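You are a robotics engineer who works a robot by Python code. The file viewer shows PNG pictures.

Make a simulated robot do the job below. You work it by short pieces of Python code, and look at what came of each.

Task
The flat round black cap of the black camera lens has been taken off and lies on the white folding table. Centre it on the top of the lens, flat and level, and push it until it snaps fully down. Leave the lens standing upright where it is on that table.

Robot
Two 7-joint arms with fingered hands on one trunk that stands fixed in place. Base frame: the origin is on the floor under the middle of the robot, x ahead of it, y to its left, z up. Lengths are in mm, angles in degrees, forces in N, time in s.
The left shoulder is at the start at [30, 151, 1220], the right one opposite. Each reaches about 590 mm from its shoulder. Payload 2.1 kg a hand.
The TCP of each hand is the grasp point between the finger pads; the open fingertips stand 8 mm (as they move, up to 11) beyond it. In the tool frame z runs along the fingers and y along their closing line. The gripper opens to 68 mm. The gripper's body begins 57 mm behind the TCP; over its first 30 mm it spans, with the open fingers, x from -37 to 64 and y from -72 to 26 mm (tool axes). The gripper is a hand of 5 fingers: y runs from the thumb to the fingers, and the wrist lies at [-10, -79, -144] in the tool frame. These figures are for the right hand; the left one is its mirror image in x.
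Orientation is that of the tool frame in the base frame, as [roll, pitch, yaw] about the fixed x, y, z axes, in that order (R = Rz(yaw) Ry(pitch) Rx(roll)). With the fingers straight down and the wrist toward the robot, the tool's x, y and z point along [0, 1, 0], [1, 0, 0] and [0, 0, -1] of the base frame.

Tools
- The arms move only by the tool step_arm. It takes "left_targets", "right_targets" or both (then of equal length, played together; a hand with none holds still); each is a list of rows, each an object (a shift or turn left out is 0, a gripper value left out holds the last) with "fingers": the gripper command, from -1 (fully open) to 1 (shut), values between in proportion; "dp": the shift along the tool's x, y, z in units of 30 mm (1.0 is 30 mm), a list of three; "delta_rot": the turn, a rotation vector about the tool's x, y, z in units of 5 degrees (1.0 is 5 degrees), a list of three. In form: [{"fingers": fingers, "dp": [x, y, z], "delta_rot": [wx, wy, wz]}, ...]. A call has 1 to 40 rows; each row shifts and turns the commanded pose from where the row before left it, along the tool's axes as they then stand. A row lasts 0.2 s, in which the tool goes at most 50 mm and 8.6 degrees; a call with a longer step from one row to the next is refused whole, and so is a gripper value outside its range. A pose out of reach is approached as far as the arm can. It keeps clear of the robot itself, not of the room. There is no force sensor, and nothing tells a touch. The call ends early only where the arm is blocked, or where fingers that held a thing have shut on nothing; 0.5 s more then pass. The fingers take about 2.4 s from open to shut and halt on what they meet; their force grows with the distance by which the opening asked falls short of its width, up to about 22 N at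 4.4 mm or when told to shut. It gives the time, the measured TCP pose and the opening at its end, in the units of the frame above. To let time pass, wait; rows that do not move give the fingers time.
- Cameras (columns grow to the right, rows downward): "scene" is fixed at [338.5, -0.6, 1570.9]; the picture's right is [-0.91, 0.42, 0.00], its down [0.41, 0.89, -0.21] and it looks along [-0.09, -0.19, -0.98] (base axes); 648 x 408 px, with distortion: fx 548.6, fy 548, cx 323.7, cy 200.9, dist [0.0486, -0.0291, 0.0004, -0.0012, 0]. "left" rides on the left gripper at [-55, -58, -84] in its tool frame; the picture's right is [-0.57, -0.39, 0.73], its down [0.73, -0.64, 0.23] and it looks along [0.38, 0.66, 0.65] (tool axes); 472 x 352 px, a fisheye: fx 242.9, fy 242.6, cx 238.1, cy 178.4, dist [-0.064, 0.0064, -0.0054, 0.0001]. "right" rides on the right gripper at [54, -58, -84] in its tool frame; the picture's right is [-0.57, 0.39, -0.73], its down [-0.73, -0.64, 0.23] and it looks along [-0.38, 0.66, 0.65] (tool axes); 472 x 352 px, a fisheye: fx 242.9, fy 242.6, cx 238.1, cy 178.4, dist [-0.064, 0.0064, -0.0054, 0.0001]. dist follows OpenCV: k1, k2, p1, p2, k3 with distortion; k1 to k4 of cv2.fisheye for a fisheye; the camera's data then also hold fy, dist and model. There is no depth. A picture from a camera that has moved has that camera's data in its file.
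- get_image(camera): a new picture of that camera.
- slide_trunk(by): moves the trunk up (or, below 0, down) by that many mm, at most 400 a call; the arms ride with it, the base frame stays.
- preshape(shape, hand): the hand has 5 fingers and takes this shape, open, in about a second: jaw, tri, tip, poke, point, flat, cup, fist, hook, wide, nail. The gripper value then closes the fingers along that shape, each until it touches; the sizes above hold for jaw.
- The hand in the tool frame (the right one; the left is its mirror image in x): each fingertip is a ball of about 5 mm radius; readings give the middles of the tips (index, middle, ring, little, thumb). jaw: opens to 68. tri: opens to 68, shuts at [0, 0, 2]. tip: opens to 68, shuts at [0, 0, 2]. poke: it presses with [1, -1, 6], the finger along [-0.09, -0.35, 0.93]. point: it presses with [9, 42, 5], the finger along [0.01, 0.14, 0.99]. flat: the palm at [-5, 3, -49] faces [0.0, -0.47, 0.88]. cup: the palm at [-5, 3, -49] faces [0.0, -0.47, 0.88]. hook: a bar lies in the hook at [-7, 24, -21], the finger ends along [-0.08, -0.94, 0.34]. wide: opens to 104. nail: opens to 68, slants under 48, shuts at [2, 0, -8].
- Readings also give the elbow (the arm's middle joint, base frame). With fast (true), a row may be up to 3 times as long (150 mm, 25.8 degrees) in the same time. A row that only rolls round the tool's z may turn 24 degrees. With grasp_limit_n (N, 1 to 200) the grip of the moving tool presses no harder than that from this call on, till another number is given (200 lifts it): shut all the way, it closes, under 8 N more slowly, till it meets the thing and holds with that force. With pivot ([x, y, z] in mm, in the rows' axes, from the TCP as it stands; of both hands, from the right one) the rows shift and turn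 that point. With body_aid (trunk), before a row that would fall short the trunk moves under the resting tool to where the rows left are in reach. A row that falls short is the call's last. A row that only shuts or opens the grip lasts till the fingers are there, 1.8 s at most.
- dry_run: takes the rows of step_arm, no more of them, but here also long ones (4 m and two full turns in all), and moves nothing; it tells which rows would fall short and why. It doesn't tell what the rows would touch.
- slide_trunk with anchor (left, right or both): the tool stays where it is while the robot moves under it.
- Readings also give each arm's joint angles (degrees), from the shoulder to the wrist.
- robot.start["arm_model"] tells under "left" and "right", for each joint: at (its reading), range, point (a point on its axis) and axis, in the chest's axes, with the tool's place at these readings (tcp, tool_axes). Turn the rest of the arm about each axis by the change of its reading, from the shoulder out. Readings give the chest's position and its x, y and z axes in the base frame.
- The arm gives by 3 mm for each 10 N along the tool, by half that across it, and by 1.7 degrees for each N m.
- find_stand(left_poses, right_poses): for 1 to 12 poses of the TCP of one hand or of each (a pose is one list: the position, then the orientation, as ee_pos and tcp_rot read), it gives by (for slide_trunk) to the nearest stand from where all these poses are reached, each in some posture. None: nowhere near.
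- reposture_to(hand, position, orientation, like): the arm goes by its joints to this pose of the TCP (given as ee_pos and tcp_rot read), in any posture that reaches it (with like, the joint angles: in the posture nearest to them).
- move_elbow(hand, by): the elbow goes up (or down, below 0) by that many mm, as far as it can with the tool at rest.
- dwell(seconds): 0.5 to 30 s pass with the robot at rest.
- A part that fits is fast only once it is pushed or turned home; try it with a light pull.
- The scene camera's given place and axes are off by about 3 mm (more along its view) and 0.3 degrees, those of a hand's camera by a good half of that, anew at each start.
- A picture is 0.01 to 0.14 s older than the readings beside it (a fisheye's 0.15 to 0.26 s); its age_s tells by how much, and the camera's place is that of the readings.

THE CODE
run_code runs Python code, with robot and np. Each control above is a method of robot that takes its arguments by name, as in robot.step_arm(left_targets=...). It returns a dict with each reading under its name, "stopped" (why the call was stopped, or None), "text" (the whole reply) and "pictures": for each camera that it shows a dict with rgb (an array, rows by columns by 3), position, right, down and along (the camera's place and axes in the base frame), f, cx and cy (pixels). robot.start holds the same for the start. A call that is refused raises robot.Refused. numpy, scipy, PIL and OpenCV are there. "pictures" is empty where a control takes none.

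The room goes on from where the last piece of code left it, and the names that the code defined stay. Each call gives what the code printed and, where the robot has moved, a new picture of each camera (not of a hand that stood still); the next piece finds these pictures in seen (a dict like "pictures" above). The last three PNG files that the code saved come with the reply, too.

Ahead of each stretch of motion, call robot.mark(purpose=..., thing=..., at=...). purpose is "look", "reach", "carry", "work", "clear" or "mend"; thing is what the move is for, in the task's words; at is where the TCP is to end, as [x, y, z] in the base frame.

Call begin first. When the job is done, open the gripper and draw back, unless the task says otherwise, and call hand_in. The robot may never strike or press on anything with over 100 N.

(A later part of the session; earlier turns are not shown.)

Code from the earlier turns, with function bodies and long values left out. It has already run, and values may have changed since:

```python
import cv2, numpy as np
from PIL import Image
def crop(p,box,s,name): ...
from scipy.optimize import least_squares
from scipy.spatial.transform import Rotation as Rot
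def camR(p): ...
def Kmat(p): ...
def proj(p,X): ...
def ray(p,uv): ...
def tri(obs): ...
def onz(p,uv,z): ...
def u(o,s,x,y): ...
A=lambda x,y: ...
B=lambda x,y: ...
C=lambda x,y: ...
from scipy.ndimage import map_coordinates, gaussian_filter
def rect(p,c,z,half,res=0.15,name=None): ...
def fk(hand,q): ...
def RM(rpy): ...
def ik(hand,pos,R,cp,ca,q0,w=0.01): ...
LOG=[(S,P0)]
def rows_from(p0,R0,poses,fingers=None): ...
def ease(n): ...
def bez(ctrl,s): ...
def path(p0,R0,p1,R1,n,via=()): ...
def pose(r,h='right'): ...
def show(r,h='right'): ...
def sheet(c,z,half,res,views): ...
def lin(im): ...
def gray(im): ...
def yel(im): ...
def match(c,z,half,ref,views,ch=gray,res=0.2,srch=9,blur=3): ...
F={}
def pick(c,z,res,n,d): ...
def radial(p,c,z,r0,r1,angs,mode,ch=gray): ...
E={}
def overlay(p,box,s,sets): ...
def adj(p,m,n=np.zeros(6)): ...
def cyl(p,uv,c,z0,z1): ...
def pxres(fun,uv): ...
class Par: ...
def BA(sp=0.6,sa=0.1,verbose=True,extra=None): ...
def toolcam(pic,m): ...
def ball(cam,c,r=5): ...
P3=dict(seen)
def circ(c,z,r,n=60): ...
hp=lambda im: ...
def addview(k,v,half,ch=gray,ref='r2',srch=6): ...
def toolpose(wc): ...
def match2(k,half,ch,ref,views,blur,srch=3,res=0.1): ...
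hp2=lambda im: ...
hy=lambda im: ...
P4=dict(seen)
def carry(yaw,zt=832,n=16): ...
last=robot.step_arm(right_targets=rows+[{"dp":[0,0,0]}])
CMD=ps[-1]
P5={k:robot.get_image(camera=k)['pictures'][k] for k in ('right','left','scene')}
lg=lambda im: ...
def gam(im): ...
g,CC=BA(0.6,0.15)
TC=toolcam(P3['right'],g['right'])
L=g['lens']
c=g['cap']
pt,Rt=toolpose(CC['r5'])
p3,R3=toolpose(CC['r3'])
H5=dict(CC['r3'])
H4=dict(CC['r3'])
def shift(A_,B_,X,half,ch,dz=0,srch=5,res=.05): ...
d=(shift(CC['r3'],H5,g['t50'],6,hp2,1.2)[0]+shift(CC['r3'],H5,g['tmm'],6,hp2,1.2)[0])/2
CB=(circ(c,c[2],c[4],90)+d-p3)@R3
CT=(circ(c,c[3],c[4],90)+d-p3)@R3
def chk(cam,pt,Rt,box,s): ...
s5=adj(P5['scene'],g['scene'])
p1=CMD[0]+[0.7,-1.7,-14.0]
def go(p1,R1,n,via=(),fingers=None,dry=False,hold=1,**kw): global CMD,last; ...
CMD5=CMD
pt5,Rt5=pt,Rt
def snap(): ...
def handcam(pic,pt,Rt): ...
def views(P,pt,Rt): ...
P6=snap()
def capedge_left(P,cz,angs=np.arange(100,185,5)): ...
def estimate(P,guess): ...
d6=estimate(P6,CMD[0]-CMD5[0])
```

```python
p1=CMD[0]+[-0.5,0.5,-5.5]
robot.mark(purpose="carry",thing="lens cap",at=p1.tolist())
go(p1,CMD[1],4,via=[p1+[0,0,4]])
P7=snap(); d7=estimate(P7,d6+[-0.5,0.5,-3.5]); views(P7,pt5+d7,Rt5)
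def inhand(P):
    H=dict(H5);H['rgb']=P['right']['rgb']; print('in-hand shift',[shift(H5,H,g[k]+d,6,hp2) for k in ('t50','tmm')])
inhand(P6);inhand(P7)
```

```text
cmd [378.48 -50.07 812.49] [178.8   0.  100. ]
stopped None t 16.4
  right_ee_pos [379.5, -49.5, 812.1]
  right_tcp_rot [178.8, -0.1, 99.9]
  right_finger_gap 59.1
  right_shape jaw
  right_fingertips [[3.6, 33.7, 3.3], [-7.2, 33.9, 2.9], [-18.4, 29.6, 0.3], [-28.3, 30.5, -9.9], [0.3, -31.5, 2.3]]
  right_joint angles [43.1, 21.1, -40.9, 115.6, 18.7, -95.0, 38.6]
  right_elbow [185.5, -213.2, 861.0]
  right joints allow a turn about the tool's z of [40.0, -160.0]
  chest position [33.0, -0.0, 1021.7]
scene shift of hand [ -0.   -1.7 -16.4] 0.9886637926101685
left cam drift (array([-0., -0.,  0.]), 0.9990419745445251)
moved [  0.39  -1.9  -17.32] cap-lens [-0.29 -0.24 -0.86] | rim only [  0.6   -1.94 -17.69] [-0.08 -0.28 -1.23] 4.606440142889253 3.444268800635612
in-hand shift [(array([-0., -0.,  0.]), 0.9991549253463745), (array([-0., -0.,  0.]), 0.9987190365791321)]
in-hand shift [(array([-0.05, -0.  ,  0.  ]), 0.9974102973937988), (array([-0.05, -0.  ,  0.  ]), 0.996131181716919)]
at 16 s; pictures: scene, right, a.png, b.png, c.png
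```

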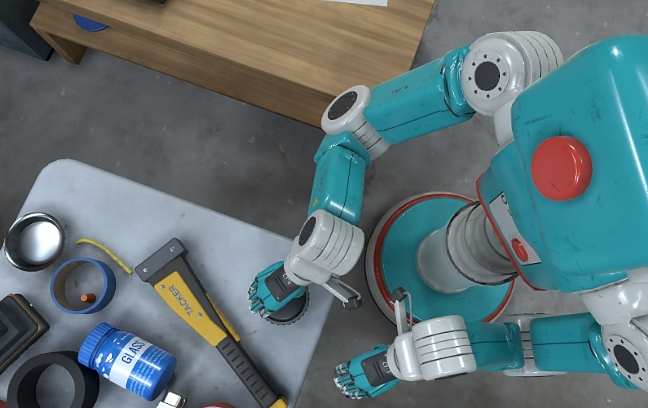

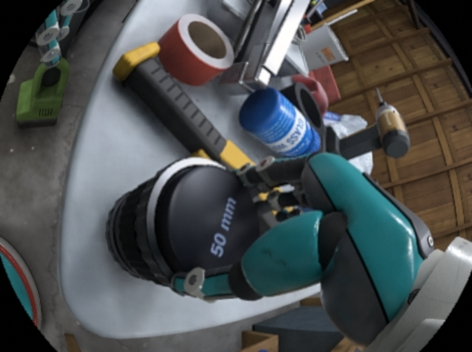

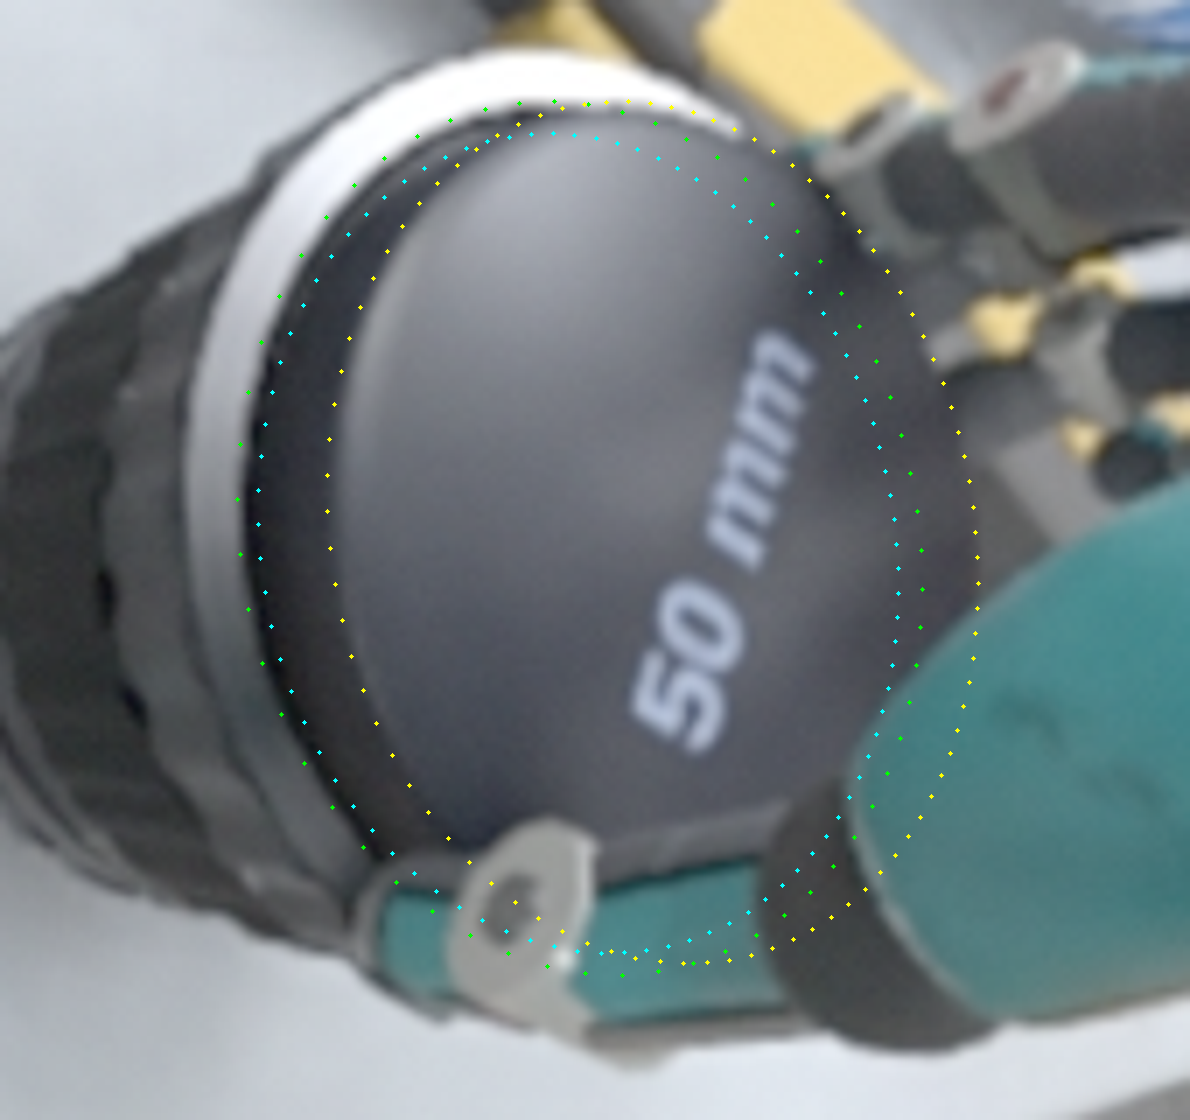

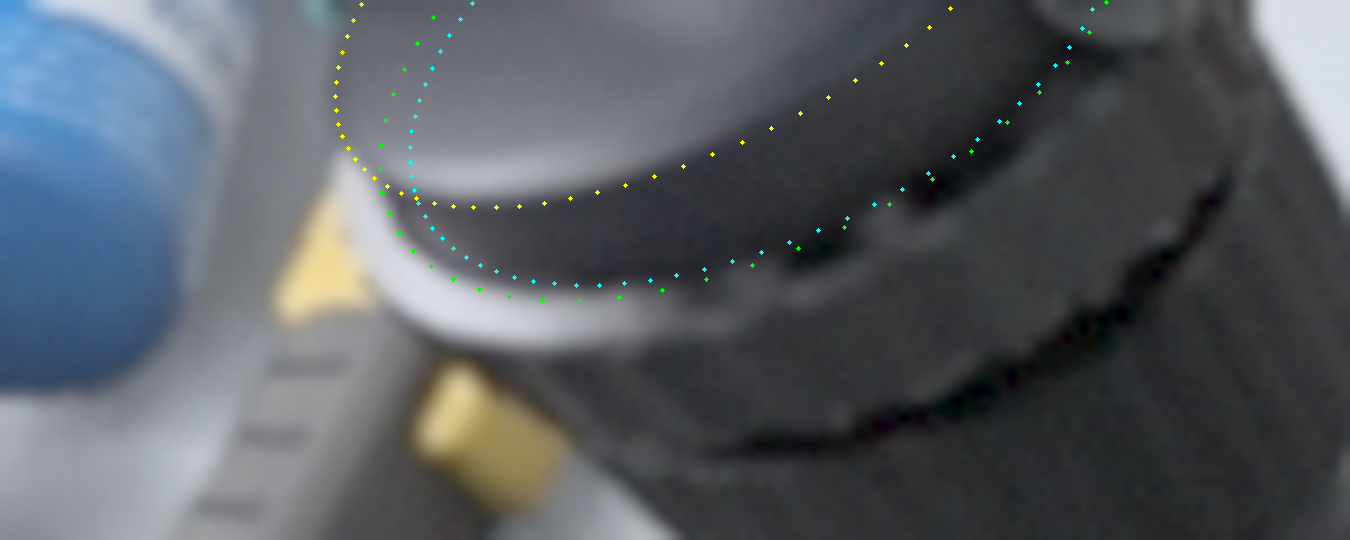

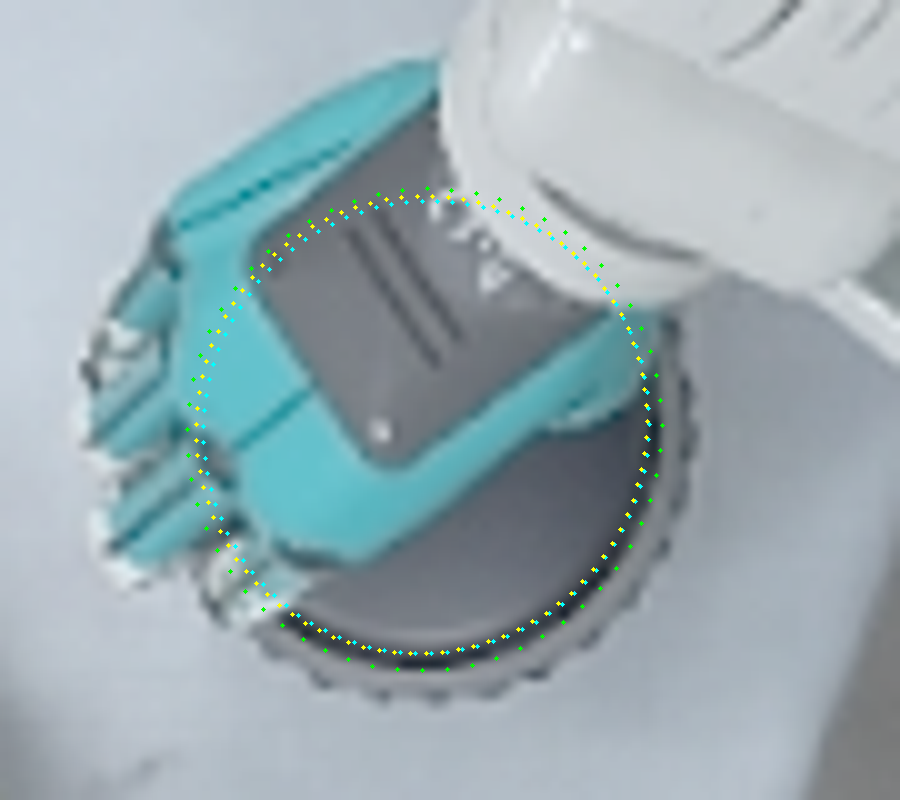

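```python
CMD7=CMD
p1=CMD[0]+[0,0,24]
robot.mark(purpose="clear",thing="lens cap",at=p1.tolist())
rows=[{"fingers":-1}]+rows_from(*CMD,path(*CMD,p1,CMD[1],4))+[{"dp":[0,0,0]}]
last=robot.step_arm(right_targets=rows); CMD=(p1,CMD[1]); show(last)
P8=snap()
def views2(P,dh,dc):
    l=dict(CC['l5']);l['rgb']=P['left']['rgb']
    Image.fromarray(chk(handcam(P['right'],pt5+dh,Rt5),pt5+dc,Rt5,(120,150,290,310),7)).save('a.png')
    Image.fromarray(chk(l,pt5+dc,Rt5,(235,0,385,60),9)).save('b.png')
    Image.fromarray(chk(adj(P['scene'],g['scene']),pt5+dc,Rt5,(240,255,330,335),10)).save('c.png')
d8=estimate(P8,d7+[0,0,22]); views2(P8,d8,d7)
```

```text
stopped None t 18.6
  right_ee_pos [380.5, -50.2, 836.0]
  right_tcp_rot [178.9, -0.1, 99.9]
  right_finger_gap 65.3
  right_shape jaw
  right_fingertips [[4.0, 37.2, 2.3], [-7.0, 37.8, 2.8], [-18.1, 39.3, 0.0], [-28.7, 38.3, -13.5], [0.3, -38.9, 1.1]]
  right_joint angles [46.7, 19.9, -39.4, 117.1, 21.0, -100.2, 38.4]
  right_elbow [197.3, -212.6, 868.1]
  right joints allow a turn about the tool's z of [30.0, -200.0]
  chest position [33.0, 0.3, 1021.5]
scene shift of hand [ 0.5  -1.1   4.68] 0.9899201393127441
left cam drift (array([-0.1,  0.1,  0. ]), 0.9989071488380432)
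moved [ 0.39 -1.44  4.99] cap-lens [-0.29  0.22 21.44] | rim only [ 0.35 -1.44  5.07] [-0.33  0.22 21.53] 3.662142396249455 3.06777079012556
at 19 s; pictures: scene, right, a.png, b.png, c.png
```

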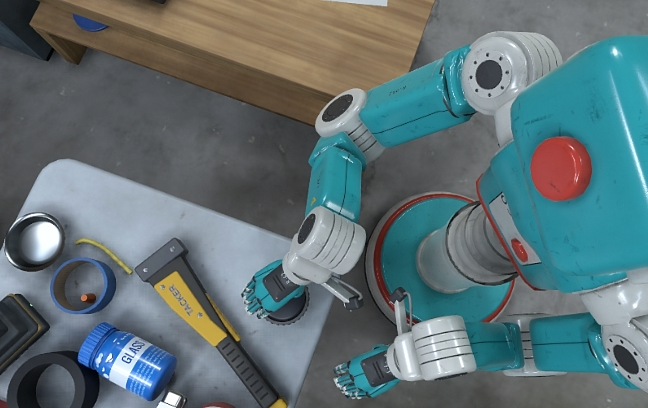

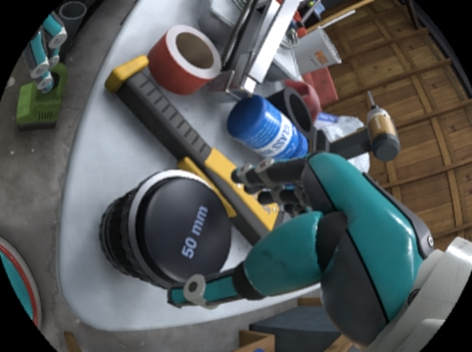

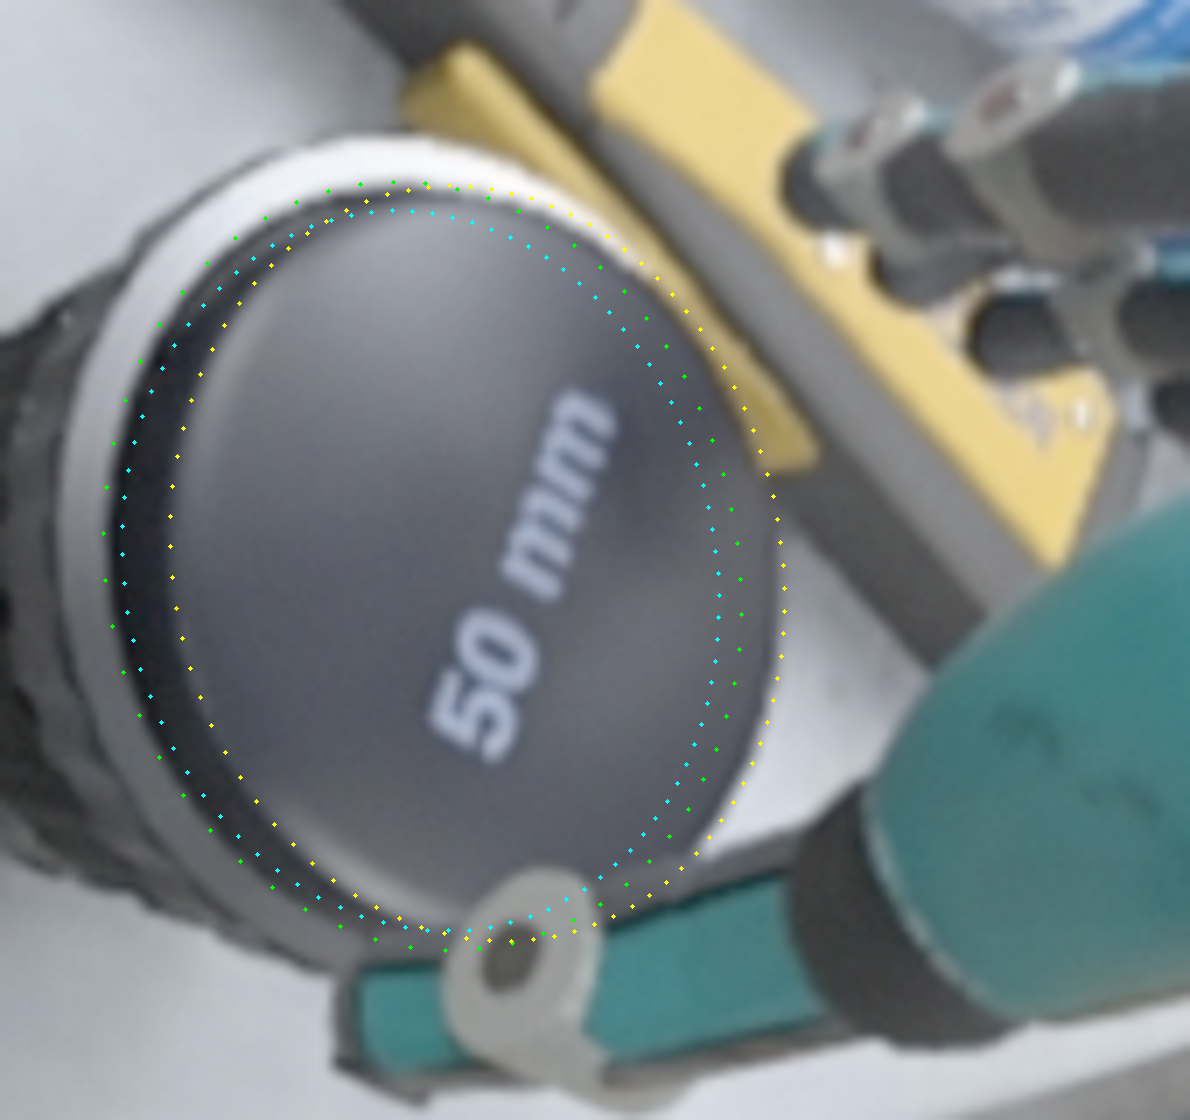

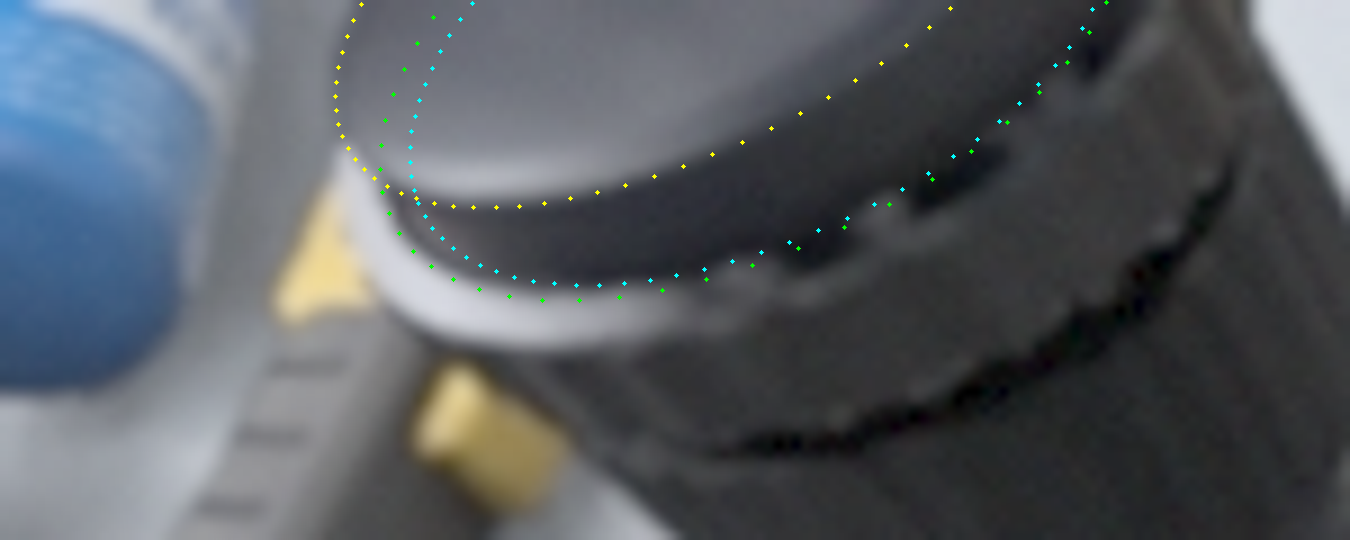

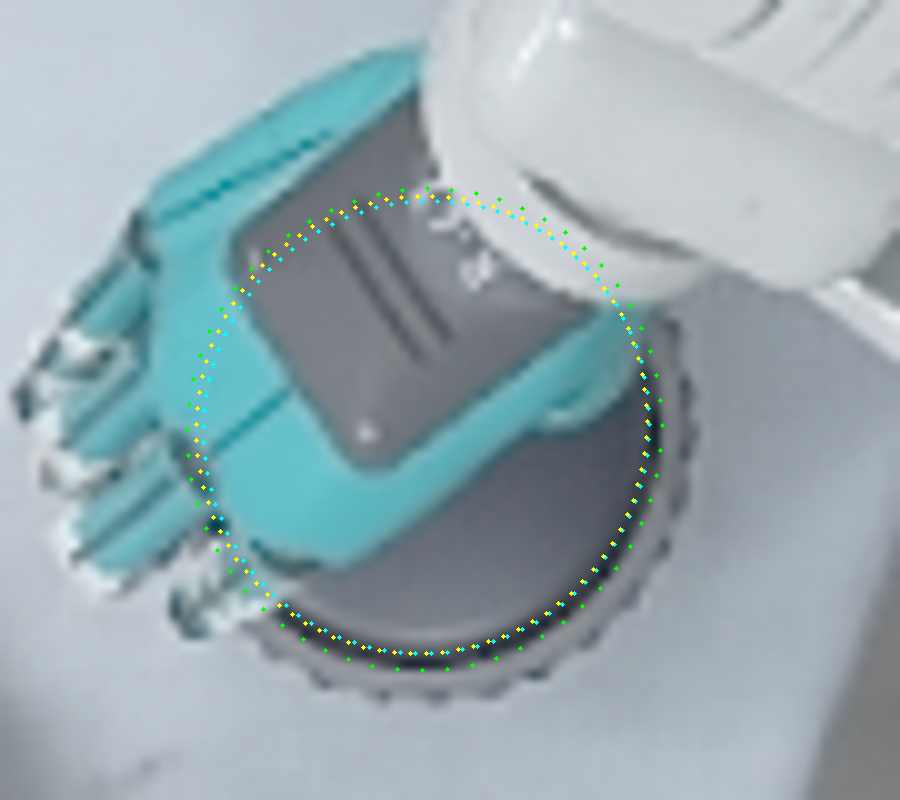

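```python
ptn=pt5+d8
tgt=np.array([L[0],L[1],816.1])-Rt5@[1,-1,6]
pc=CMD[0]+(tgt-ptn); pp=pc+[0,0,-9.5]
robot.mark(purpose="work",thing="lens cap",at=pp.tolist())
last=robot.preshape(shape="poke",hand="right"); show(last)
tip=np.array(last['right_fingertips'][0]); print(tip)
if last['stopped'] is None and np.linalg.norm(tip-[1,1,1.5])<4:
    go(pp,CMD[1],8,via=[pc+[0,0,3],pc],hold=2)
P9=snap(); views2(P9,d8+(tgt-ptn),d7)
```

```text
stopped None t 20.2
  right_ee_pos [380.5, -50.3, 836.1]
  right_tcp_rot [178.9, -0.1, 99.9]
  right_finger_gap 0.0
  right_shape poke
  right_fingertips [[0.6, 4.8, 2.1], [-6.4, -2.1, -28.5], [-17.1, -4.3, -33.6], [-26.3, -5.3, -35.7], [7.1, 1.4, -26.6]]
  right_joint angles [46.7, 19.9, -39.4, 117.1, 21.1, -100.2, 38.4]
  right_elbow [197.3, -212.6, 868.1]
  chest position [33.0, 0.3, 1021.5]
[0.6 4.8 2.1]
cmd [380.1  -51.55 813.13] [178.8   0.  100. ]
stopped None t 22.7
  right_ee_pos [382.4, -49.5, 821.6]
  right_tcp_rot [178.3, -0.2, 99.7]
  right_finger_gap 0.0
  right_shape poke
  right_fingertips [[1.8, -3.2, 1.4], [-5.9, -3.2, -31.6], [-16.6, -4.4, -37.0], [-25.7, -5.6, -41.0], [4.3, -2.3, -26.6]]
  right_joint angles [44.4, 20.7, -39.8, 115.1, 19.6, -95.6, 37.9]
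  right_elbow [187.9, -211.3, 860.6]
  right joints allow a turn about the tool's z of [40.0, -160.0]
  chest position [31.9, -0.1, 1020.7]
at 23 s; pictures: scene, right, a.png, b.png, c.png
```

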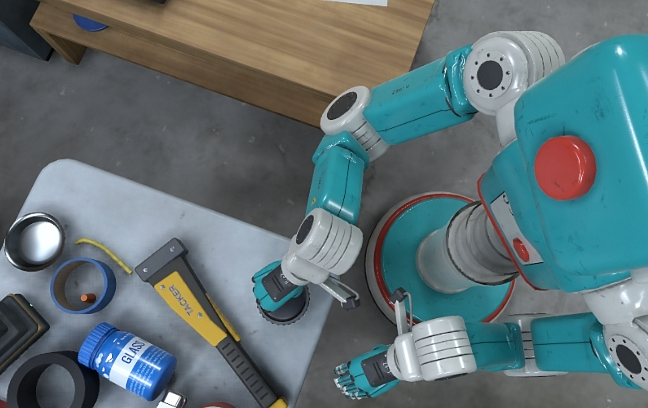

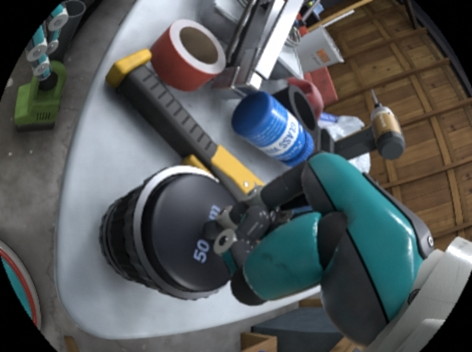

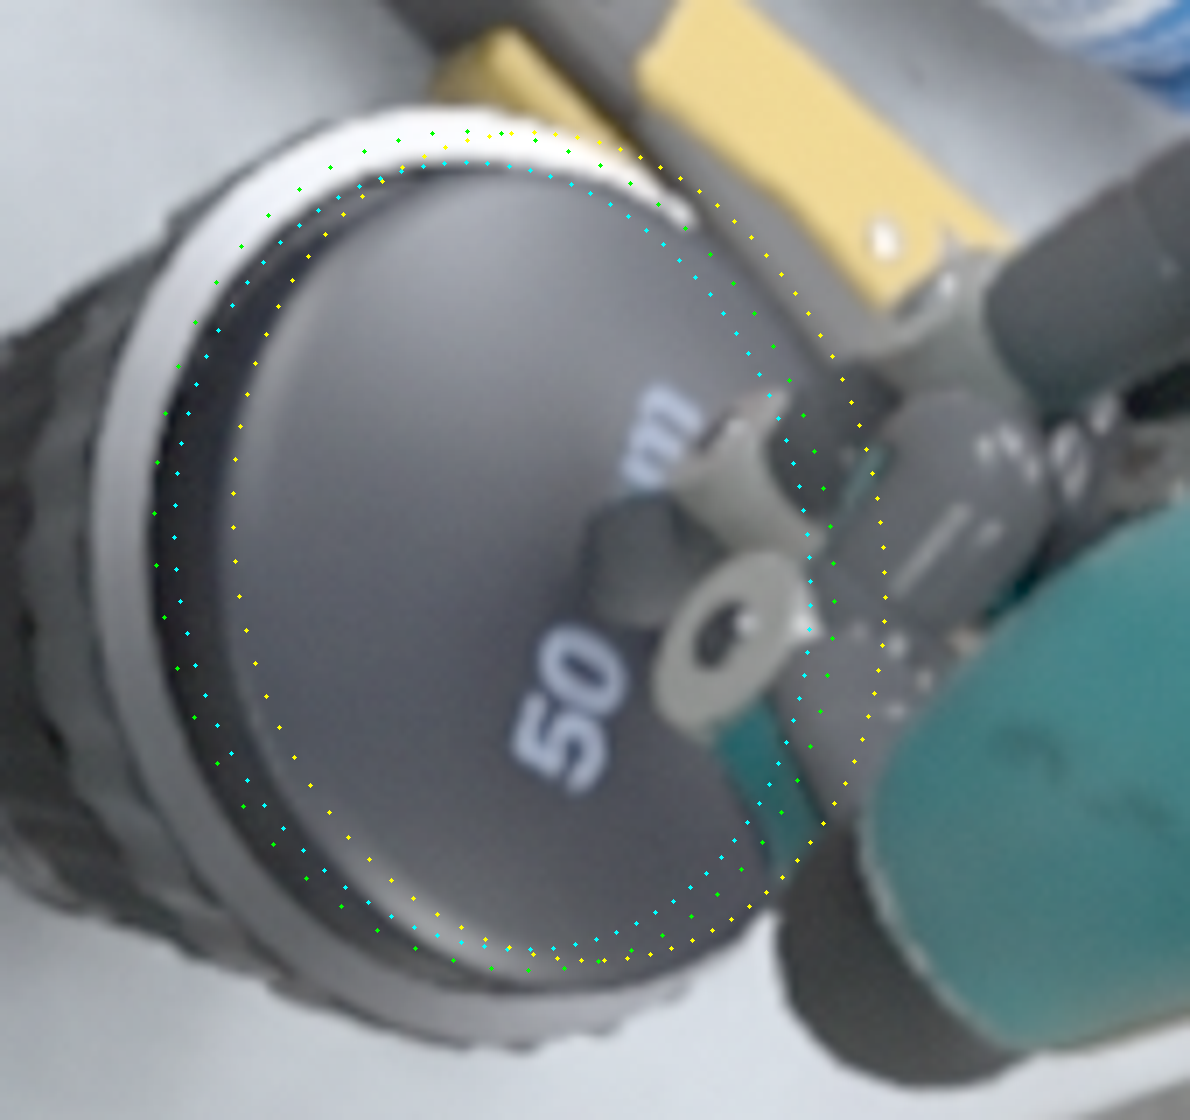

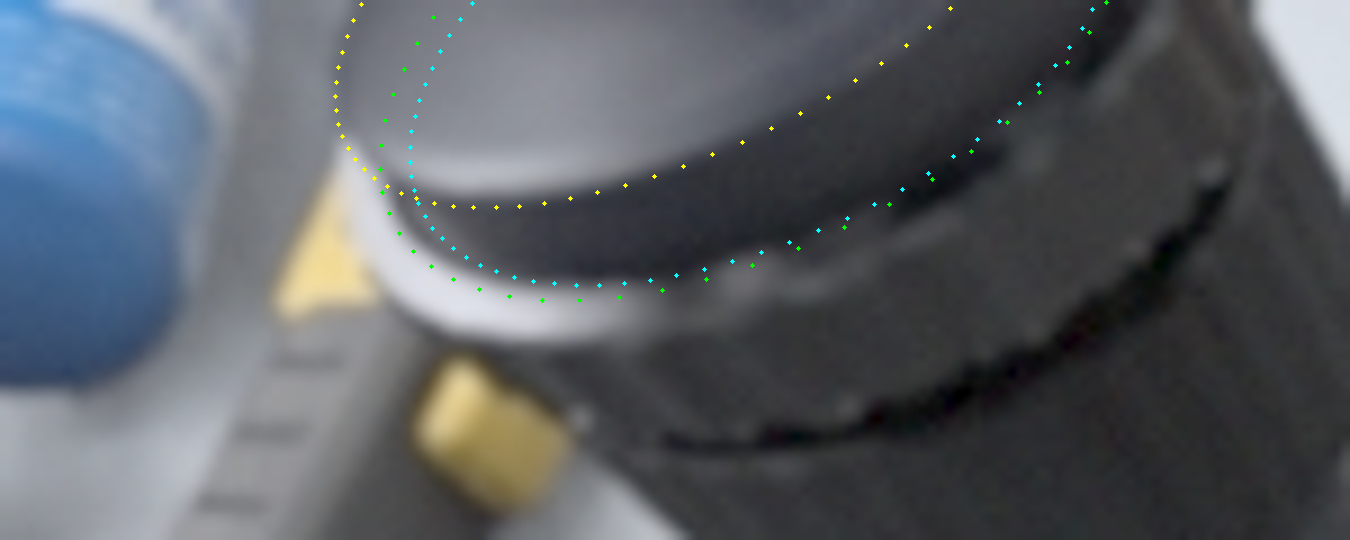

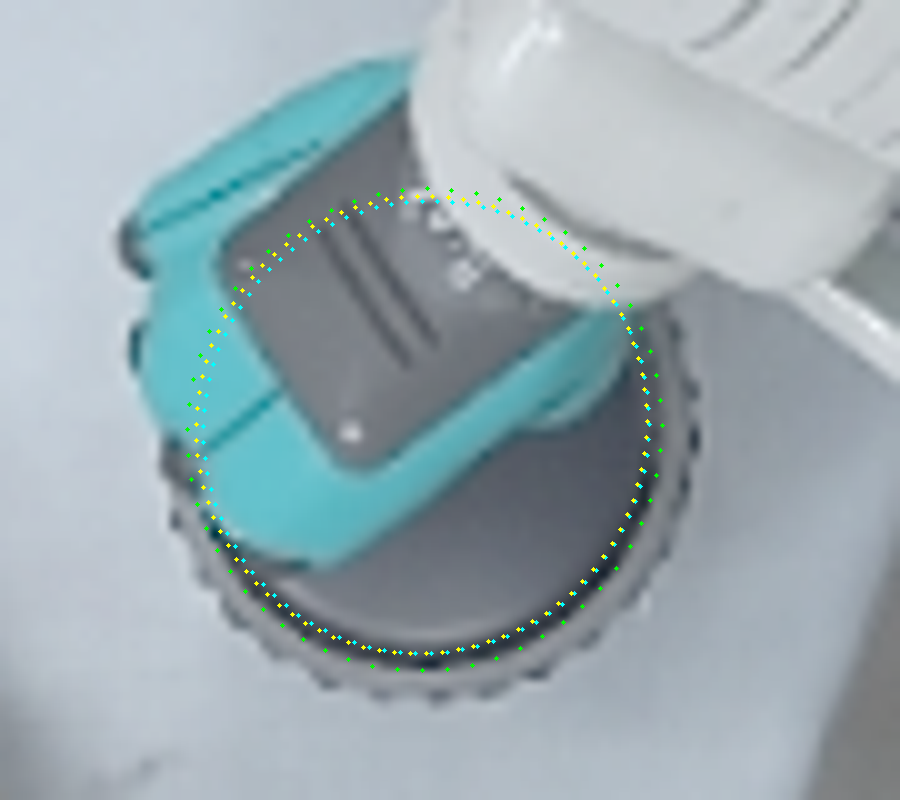

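```python
def rel(P,guess,name=''):
    # hand camera: rim fit, then the text's place relative to the rim
    cam=handcam(P['right'],pt5+guess,Rt5)
    for it in range(2):
        e=radial(cam,L,L[2],30,35.5,np.arange(30,170,3),'up')
        s=least_squares(lambda d:(cyl(handcam(P['right'],pt5+d,Rt5),e,L[:2],L[2],L[2])-L[3]+.14)/.15,guess,loss='soft_l1')
        cam=handcam(P['right'],pt5+s.x,Rt5)
    return cam,s.x
c7,_=rel(P7,d7);c8,_=rel(P8,d8);c9,d9=rel(P9,d8+(tgt-ptn)+[2,1,-1]);print(d9,pt5+d9)
X50=pt5+d7+Rt5@(R3.T@(g['t50']+d-p3))
for nm,cc in (('8',c8),('9',c9)):
    print(nm,[ (dz,shift(c7,cc,X50,5,hp2,dz)[0][:2]) for dz in (0,-0.5,-1)])
def side(P,angs=np.arange(70,150,.1)):
    l=dict(CC['l5']);l['rgb']=P['left']['rgb']
    zs=np.arange(820,798,-.05);a=np.radians(angs)
    X=np.c_[np.tile(L[0]+30.4*np.cos(a),len(zs)),np.tile(L[1]+30.4*np.sin(a),len(zs)),np.repeat(zs,len(a))]
    uv=proj(l,X).astype(np.float32)
    return cv2.remap(l['rgb'],uv[:,0].reshape(len(zs),-1),uv[:,1].reshape(len(zs),-1),cv2.INTER_CUBIC),zs
def heights(P):
    im,zs=side(P);out=[]
    for a0,a1 in ((100,200),(200,300),(300,400)):
        pr=gaussian_filter(gray(im)[:,a0:a1].mean(1),4,order=1)
        i=np.argmin(pr[:180]);j=180+np.argmax(pr[180:]);out.append((round(zs[i],2),round(zs[j],2),round(zs[i]-zs[j],2)))
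    return np.array(out).ravel()
for P in (P7,P8,P9): print(heights(P))
Image.fromarray(gam(np.hstack([side(P)[0][:,:550] for P in (P7,P8,P9)]))).save('a.png')
Image.fromarray(gam(np.hstack([rect(cc,L[:2],L[2],48,0.16) for cc in (c7,c8,c9)]))).save('b.png')
```

```text
[  4.77  -2.09 -10.43] [382.46 -49.78 820.57]
8 [(0, array([-0.05, -1.4 ])), (-0.5, array([ 0.25, -1.65])), (-1, array([ 0.5, -1.9]))]
9 [(0, array([ 0.1 , -1.45])), (-0.5, array([ 0.4, -1.7])), (-1, array([ 0.7, -2. ]))]
[815.35 803.1   12.25 815.9  804.1   11.8  815.95 805.1   10.85]
[815.5 803.1  12.4 815.9 804.1  11.8 815.9 805.1  10.8]
[815.65 803.7   11.95 816.85 804.85  12.   816.   805.2   10.8 ]
at 23 s; pictures: a.png, b.png
```

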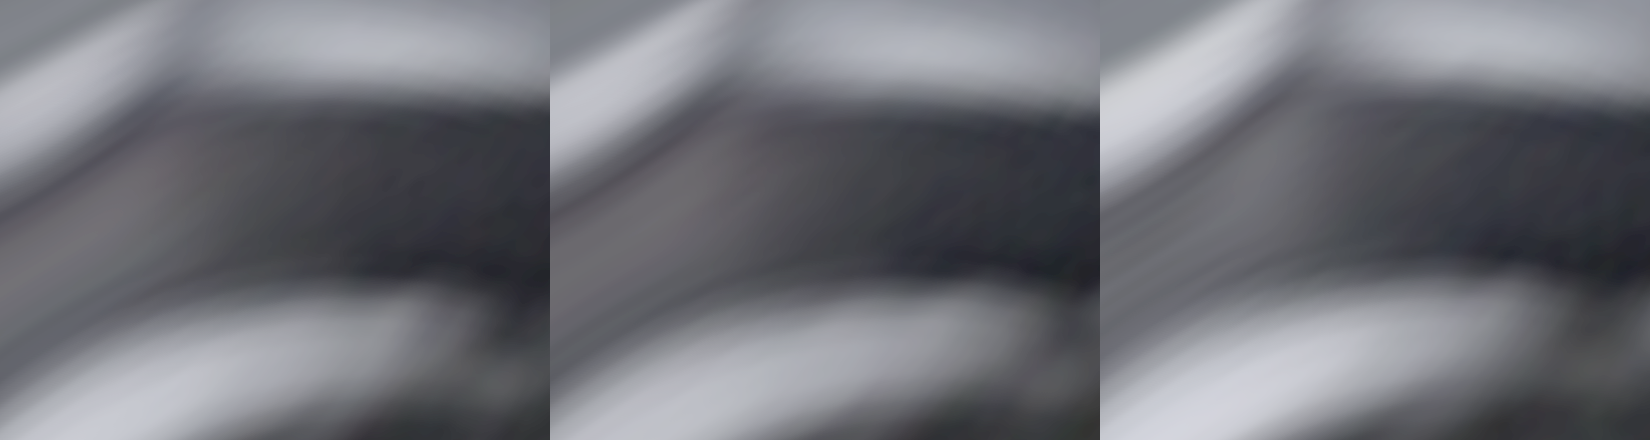

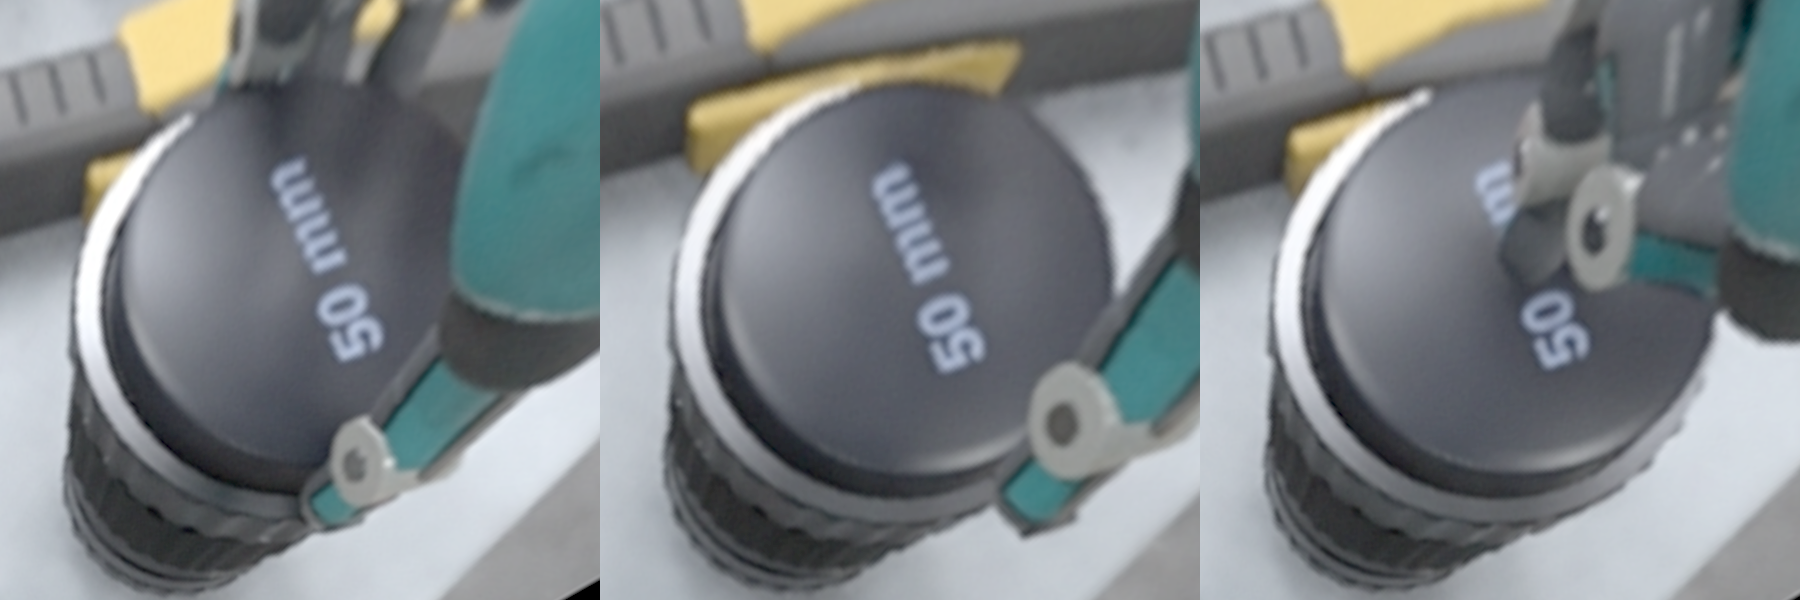

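```python
p1=CMD[0]+[0,0,-5.5]
robot.mark(purpose="work",thing="lens cap",at=p1.tolist())
go(p1,CMD[1],4,hold=2)
P10=snap(); c10,d10=rel(P10,d9); print(d10,pt5+d10)
print(heights(P10)); print([ (dz,shift(c7,c10,X50,5,hp2,dz)[0][:2]) for dz in (0,-0.5,-1)])
views2(P10,d10,d7)
```

```text
cmd [380.1  -51.55 807.63] [178.8   0.  100. ]
stopped None t 24.4
  right_ee_pos [381.2, -48.5, 813.6]
  right_tcp_rot [178.9, -0.4, 99.7]
  right_finger_gap 0.0
  right_shape poke
  right_fingertips [[4.1, -10.7, -7.2], [-5.9, -3.2, -31.6], [-16.6, -4.4, -37.0], [-25.7, -5.6, -41.0], [4.3, -2.3, -26.6]]
  right_joint angles [43.7, 20.6, -40.2, 114.4, 19.4, -94.8, 37.9]
  right_elbow [187.1, -214.3, 859.6]
  right joints allow a turn about the tool's z of [40.0, -160.0]
  chest position [31.4, 0.2, 1020.7]
[ 14.41  -5.44 -26.66] [392.1  -53.12 804.34]
[811.6 800.4  11.2 814.5 800.7  13.8 818.8 800.   18.8]
[(0, array([-4.  ,  3.35])), (-0.5, array([-3.7 ,  3.05])), (-1, array([-3.4,  2.8]))]
at 24 s; pictures: scene, right, a.png, b.png, c.png
```

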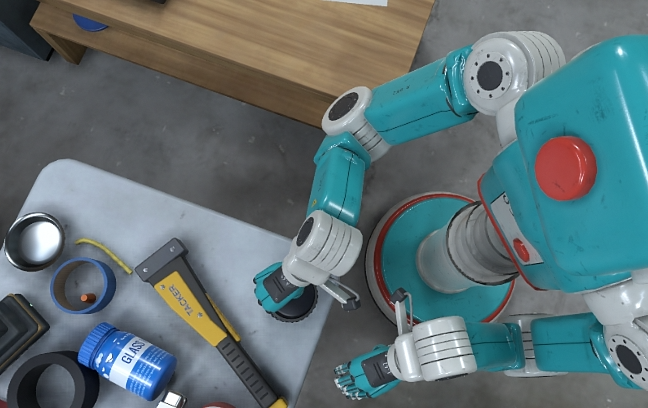

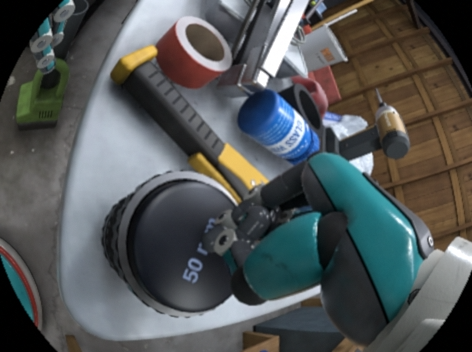

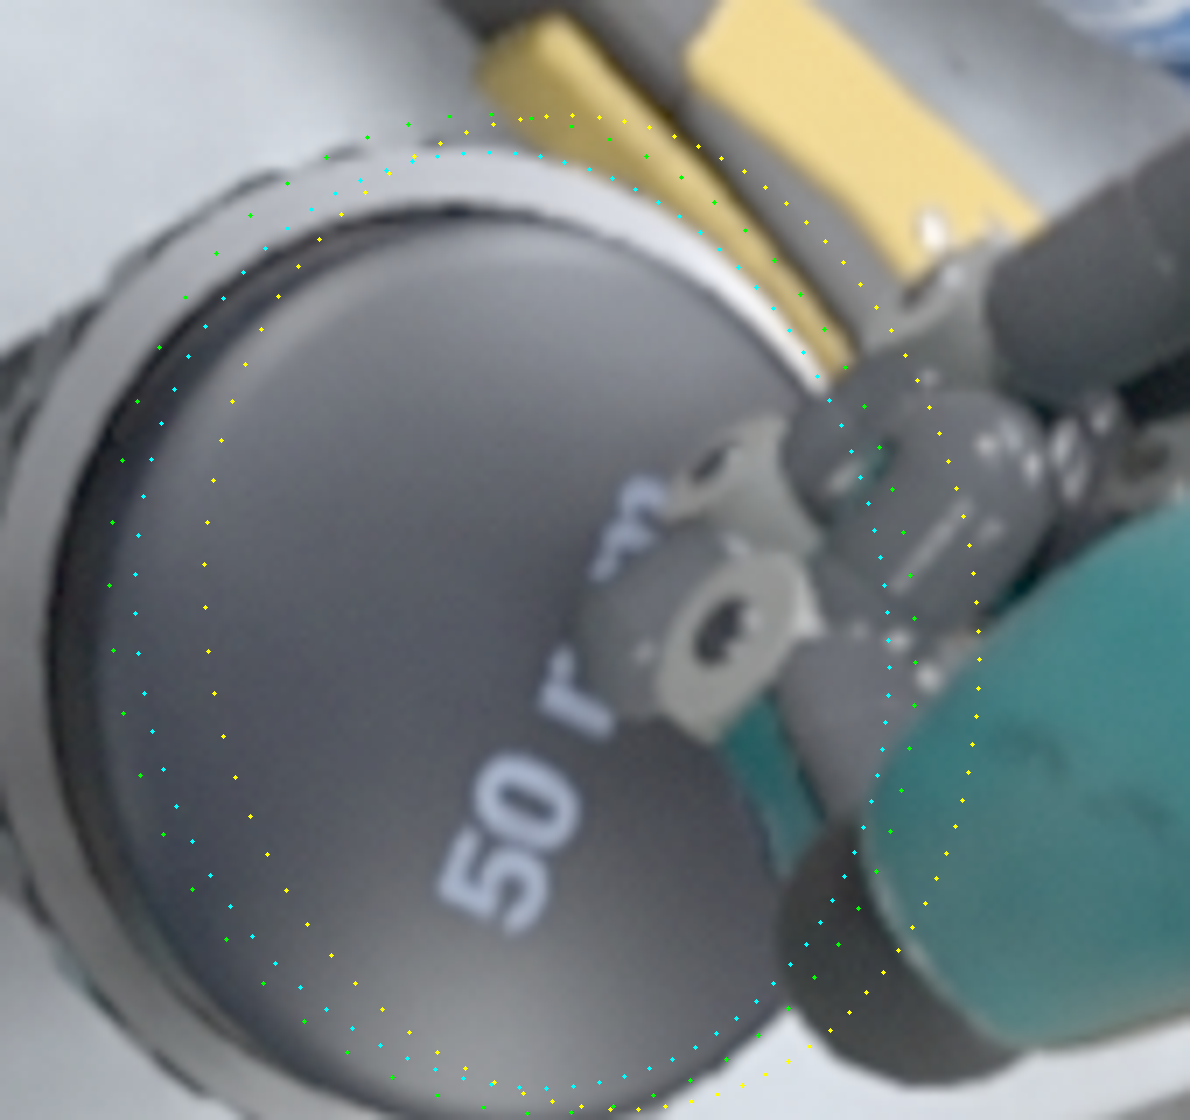

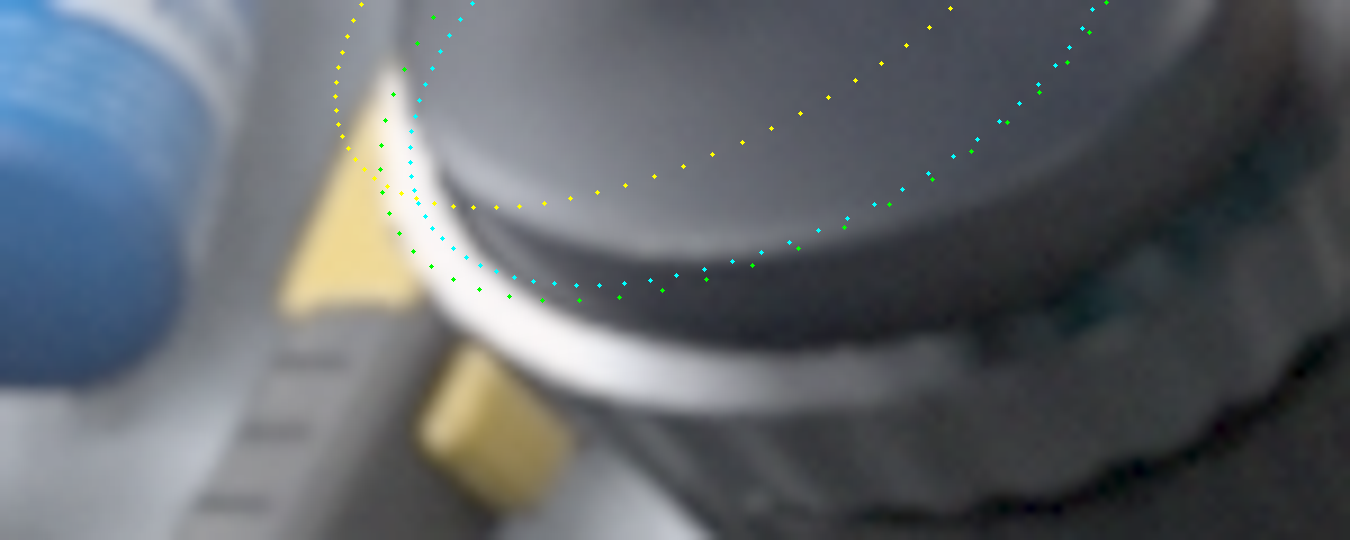

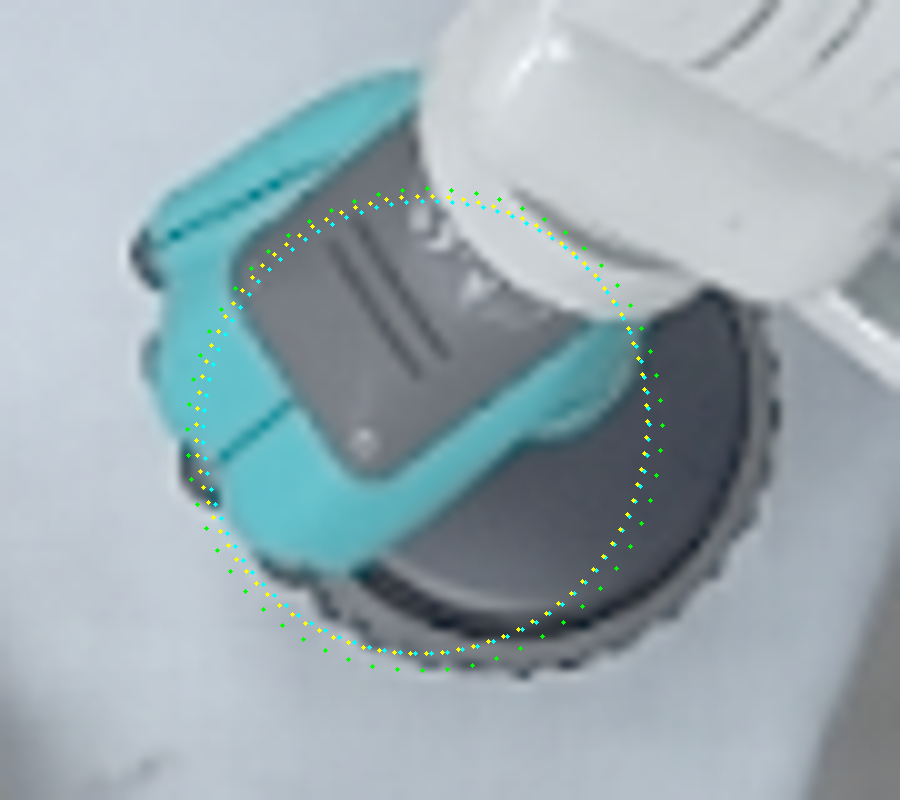

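```python
ims=[np.array(Image.fromarray(gam(P['left']['rgb'])).crop((255,0,425,115)).resize((850,575),Image.BICUBIC)) for P in (P9,P10)]
Image.fromarray(np.hstack(ims)).save('a.png')
```

```text
at 24 s; pictures: a.png
```

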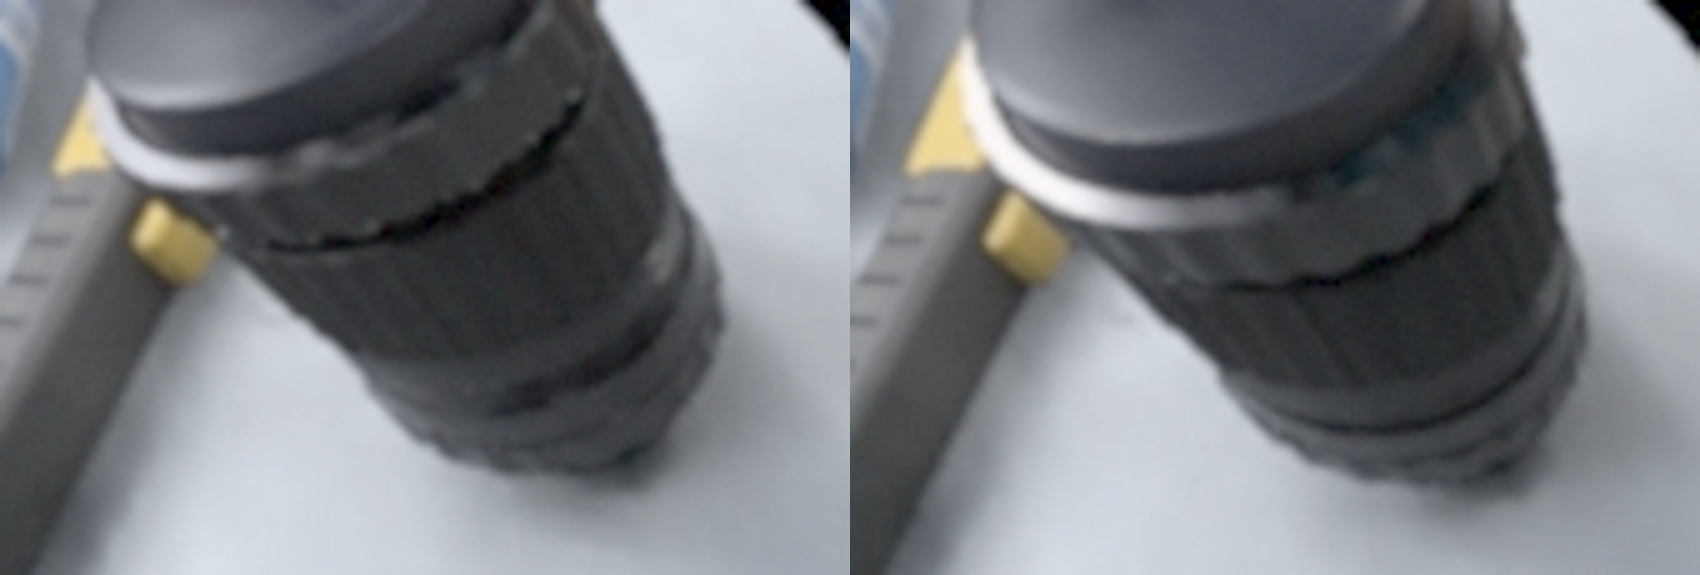

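```python
p0=CMD[0]
offs=[(0.5,1),(1,2),(1.5,3),(2,4),(2.5,5.2),(3,6.4),(3,7.6),(3,8.8),(3,10),(3,11.3),(3,12.6),(3,14),(3,15.5),(2.5,17.5),(1.5,20.5),(0,24),(-1,27),(-1.4,28.5),(-1.4,28.5)]
ps=[(p0+[a,0,b],CMD[1]) for a,b in offs]
robot.mark(purpose="mend",thing="camera lens",at=ps[-1][0].tolist())
last=robot.step_arm(right_targets=rows_from(*CMD,ps)); CMD=ps[-1]; show(last)
P11=snap(); c11,d11=rel(P11,d8+[0,-1.5,0]); print(d11,pt5+d11); print(heights(P11)); views2(P11,d11,d7)
```

```text
stopped None t 28.3
  right_ee_pos [379.6, -51.3, 835.4]
  right_tcp_rot [179.0, -0.2, 99.8]
  right_finger_gap 0.0
  right_shape poke
  right_fingertips [[1.8, 0.8, 1.8], [-5.9, -3.2, -31.6], [-16.6, -4.4, -37.0], [-25.7, -5.6, -41.0], [4.3, -2.3, -26.6]]
  right_joint angles [47.1, 21.2, -40.2, 117.6, 22.0, -99.8, 39.5]
  right_elbow [199.4, -213.0, 868.4]
  right joints allow a turn about the tool's z of [30.0, -200.0]
  chest position [33.7, -0.6, 1019.7]
[ 5.06 -3.48 -6.04] [382.75 -51.17 824.96]
[814.55 803.4   11.15 818.   804.7   13.3  817.95 805.15  12.8 ]
at 28 s; pictures: scene, right, a.png, b.png, c.png
```

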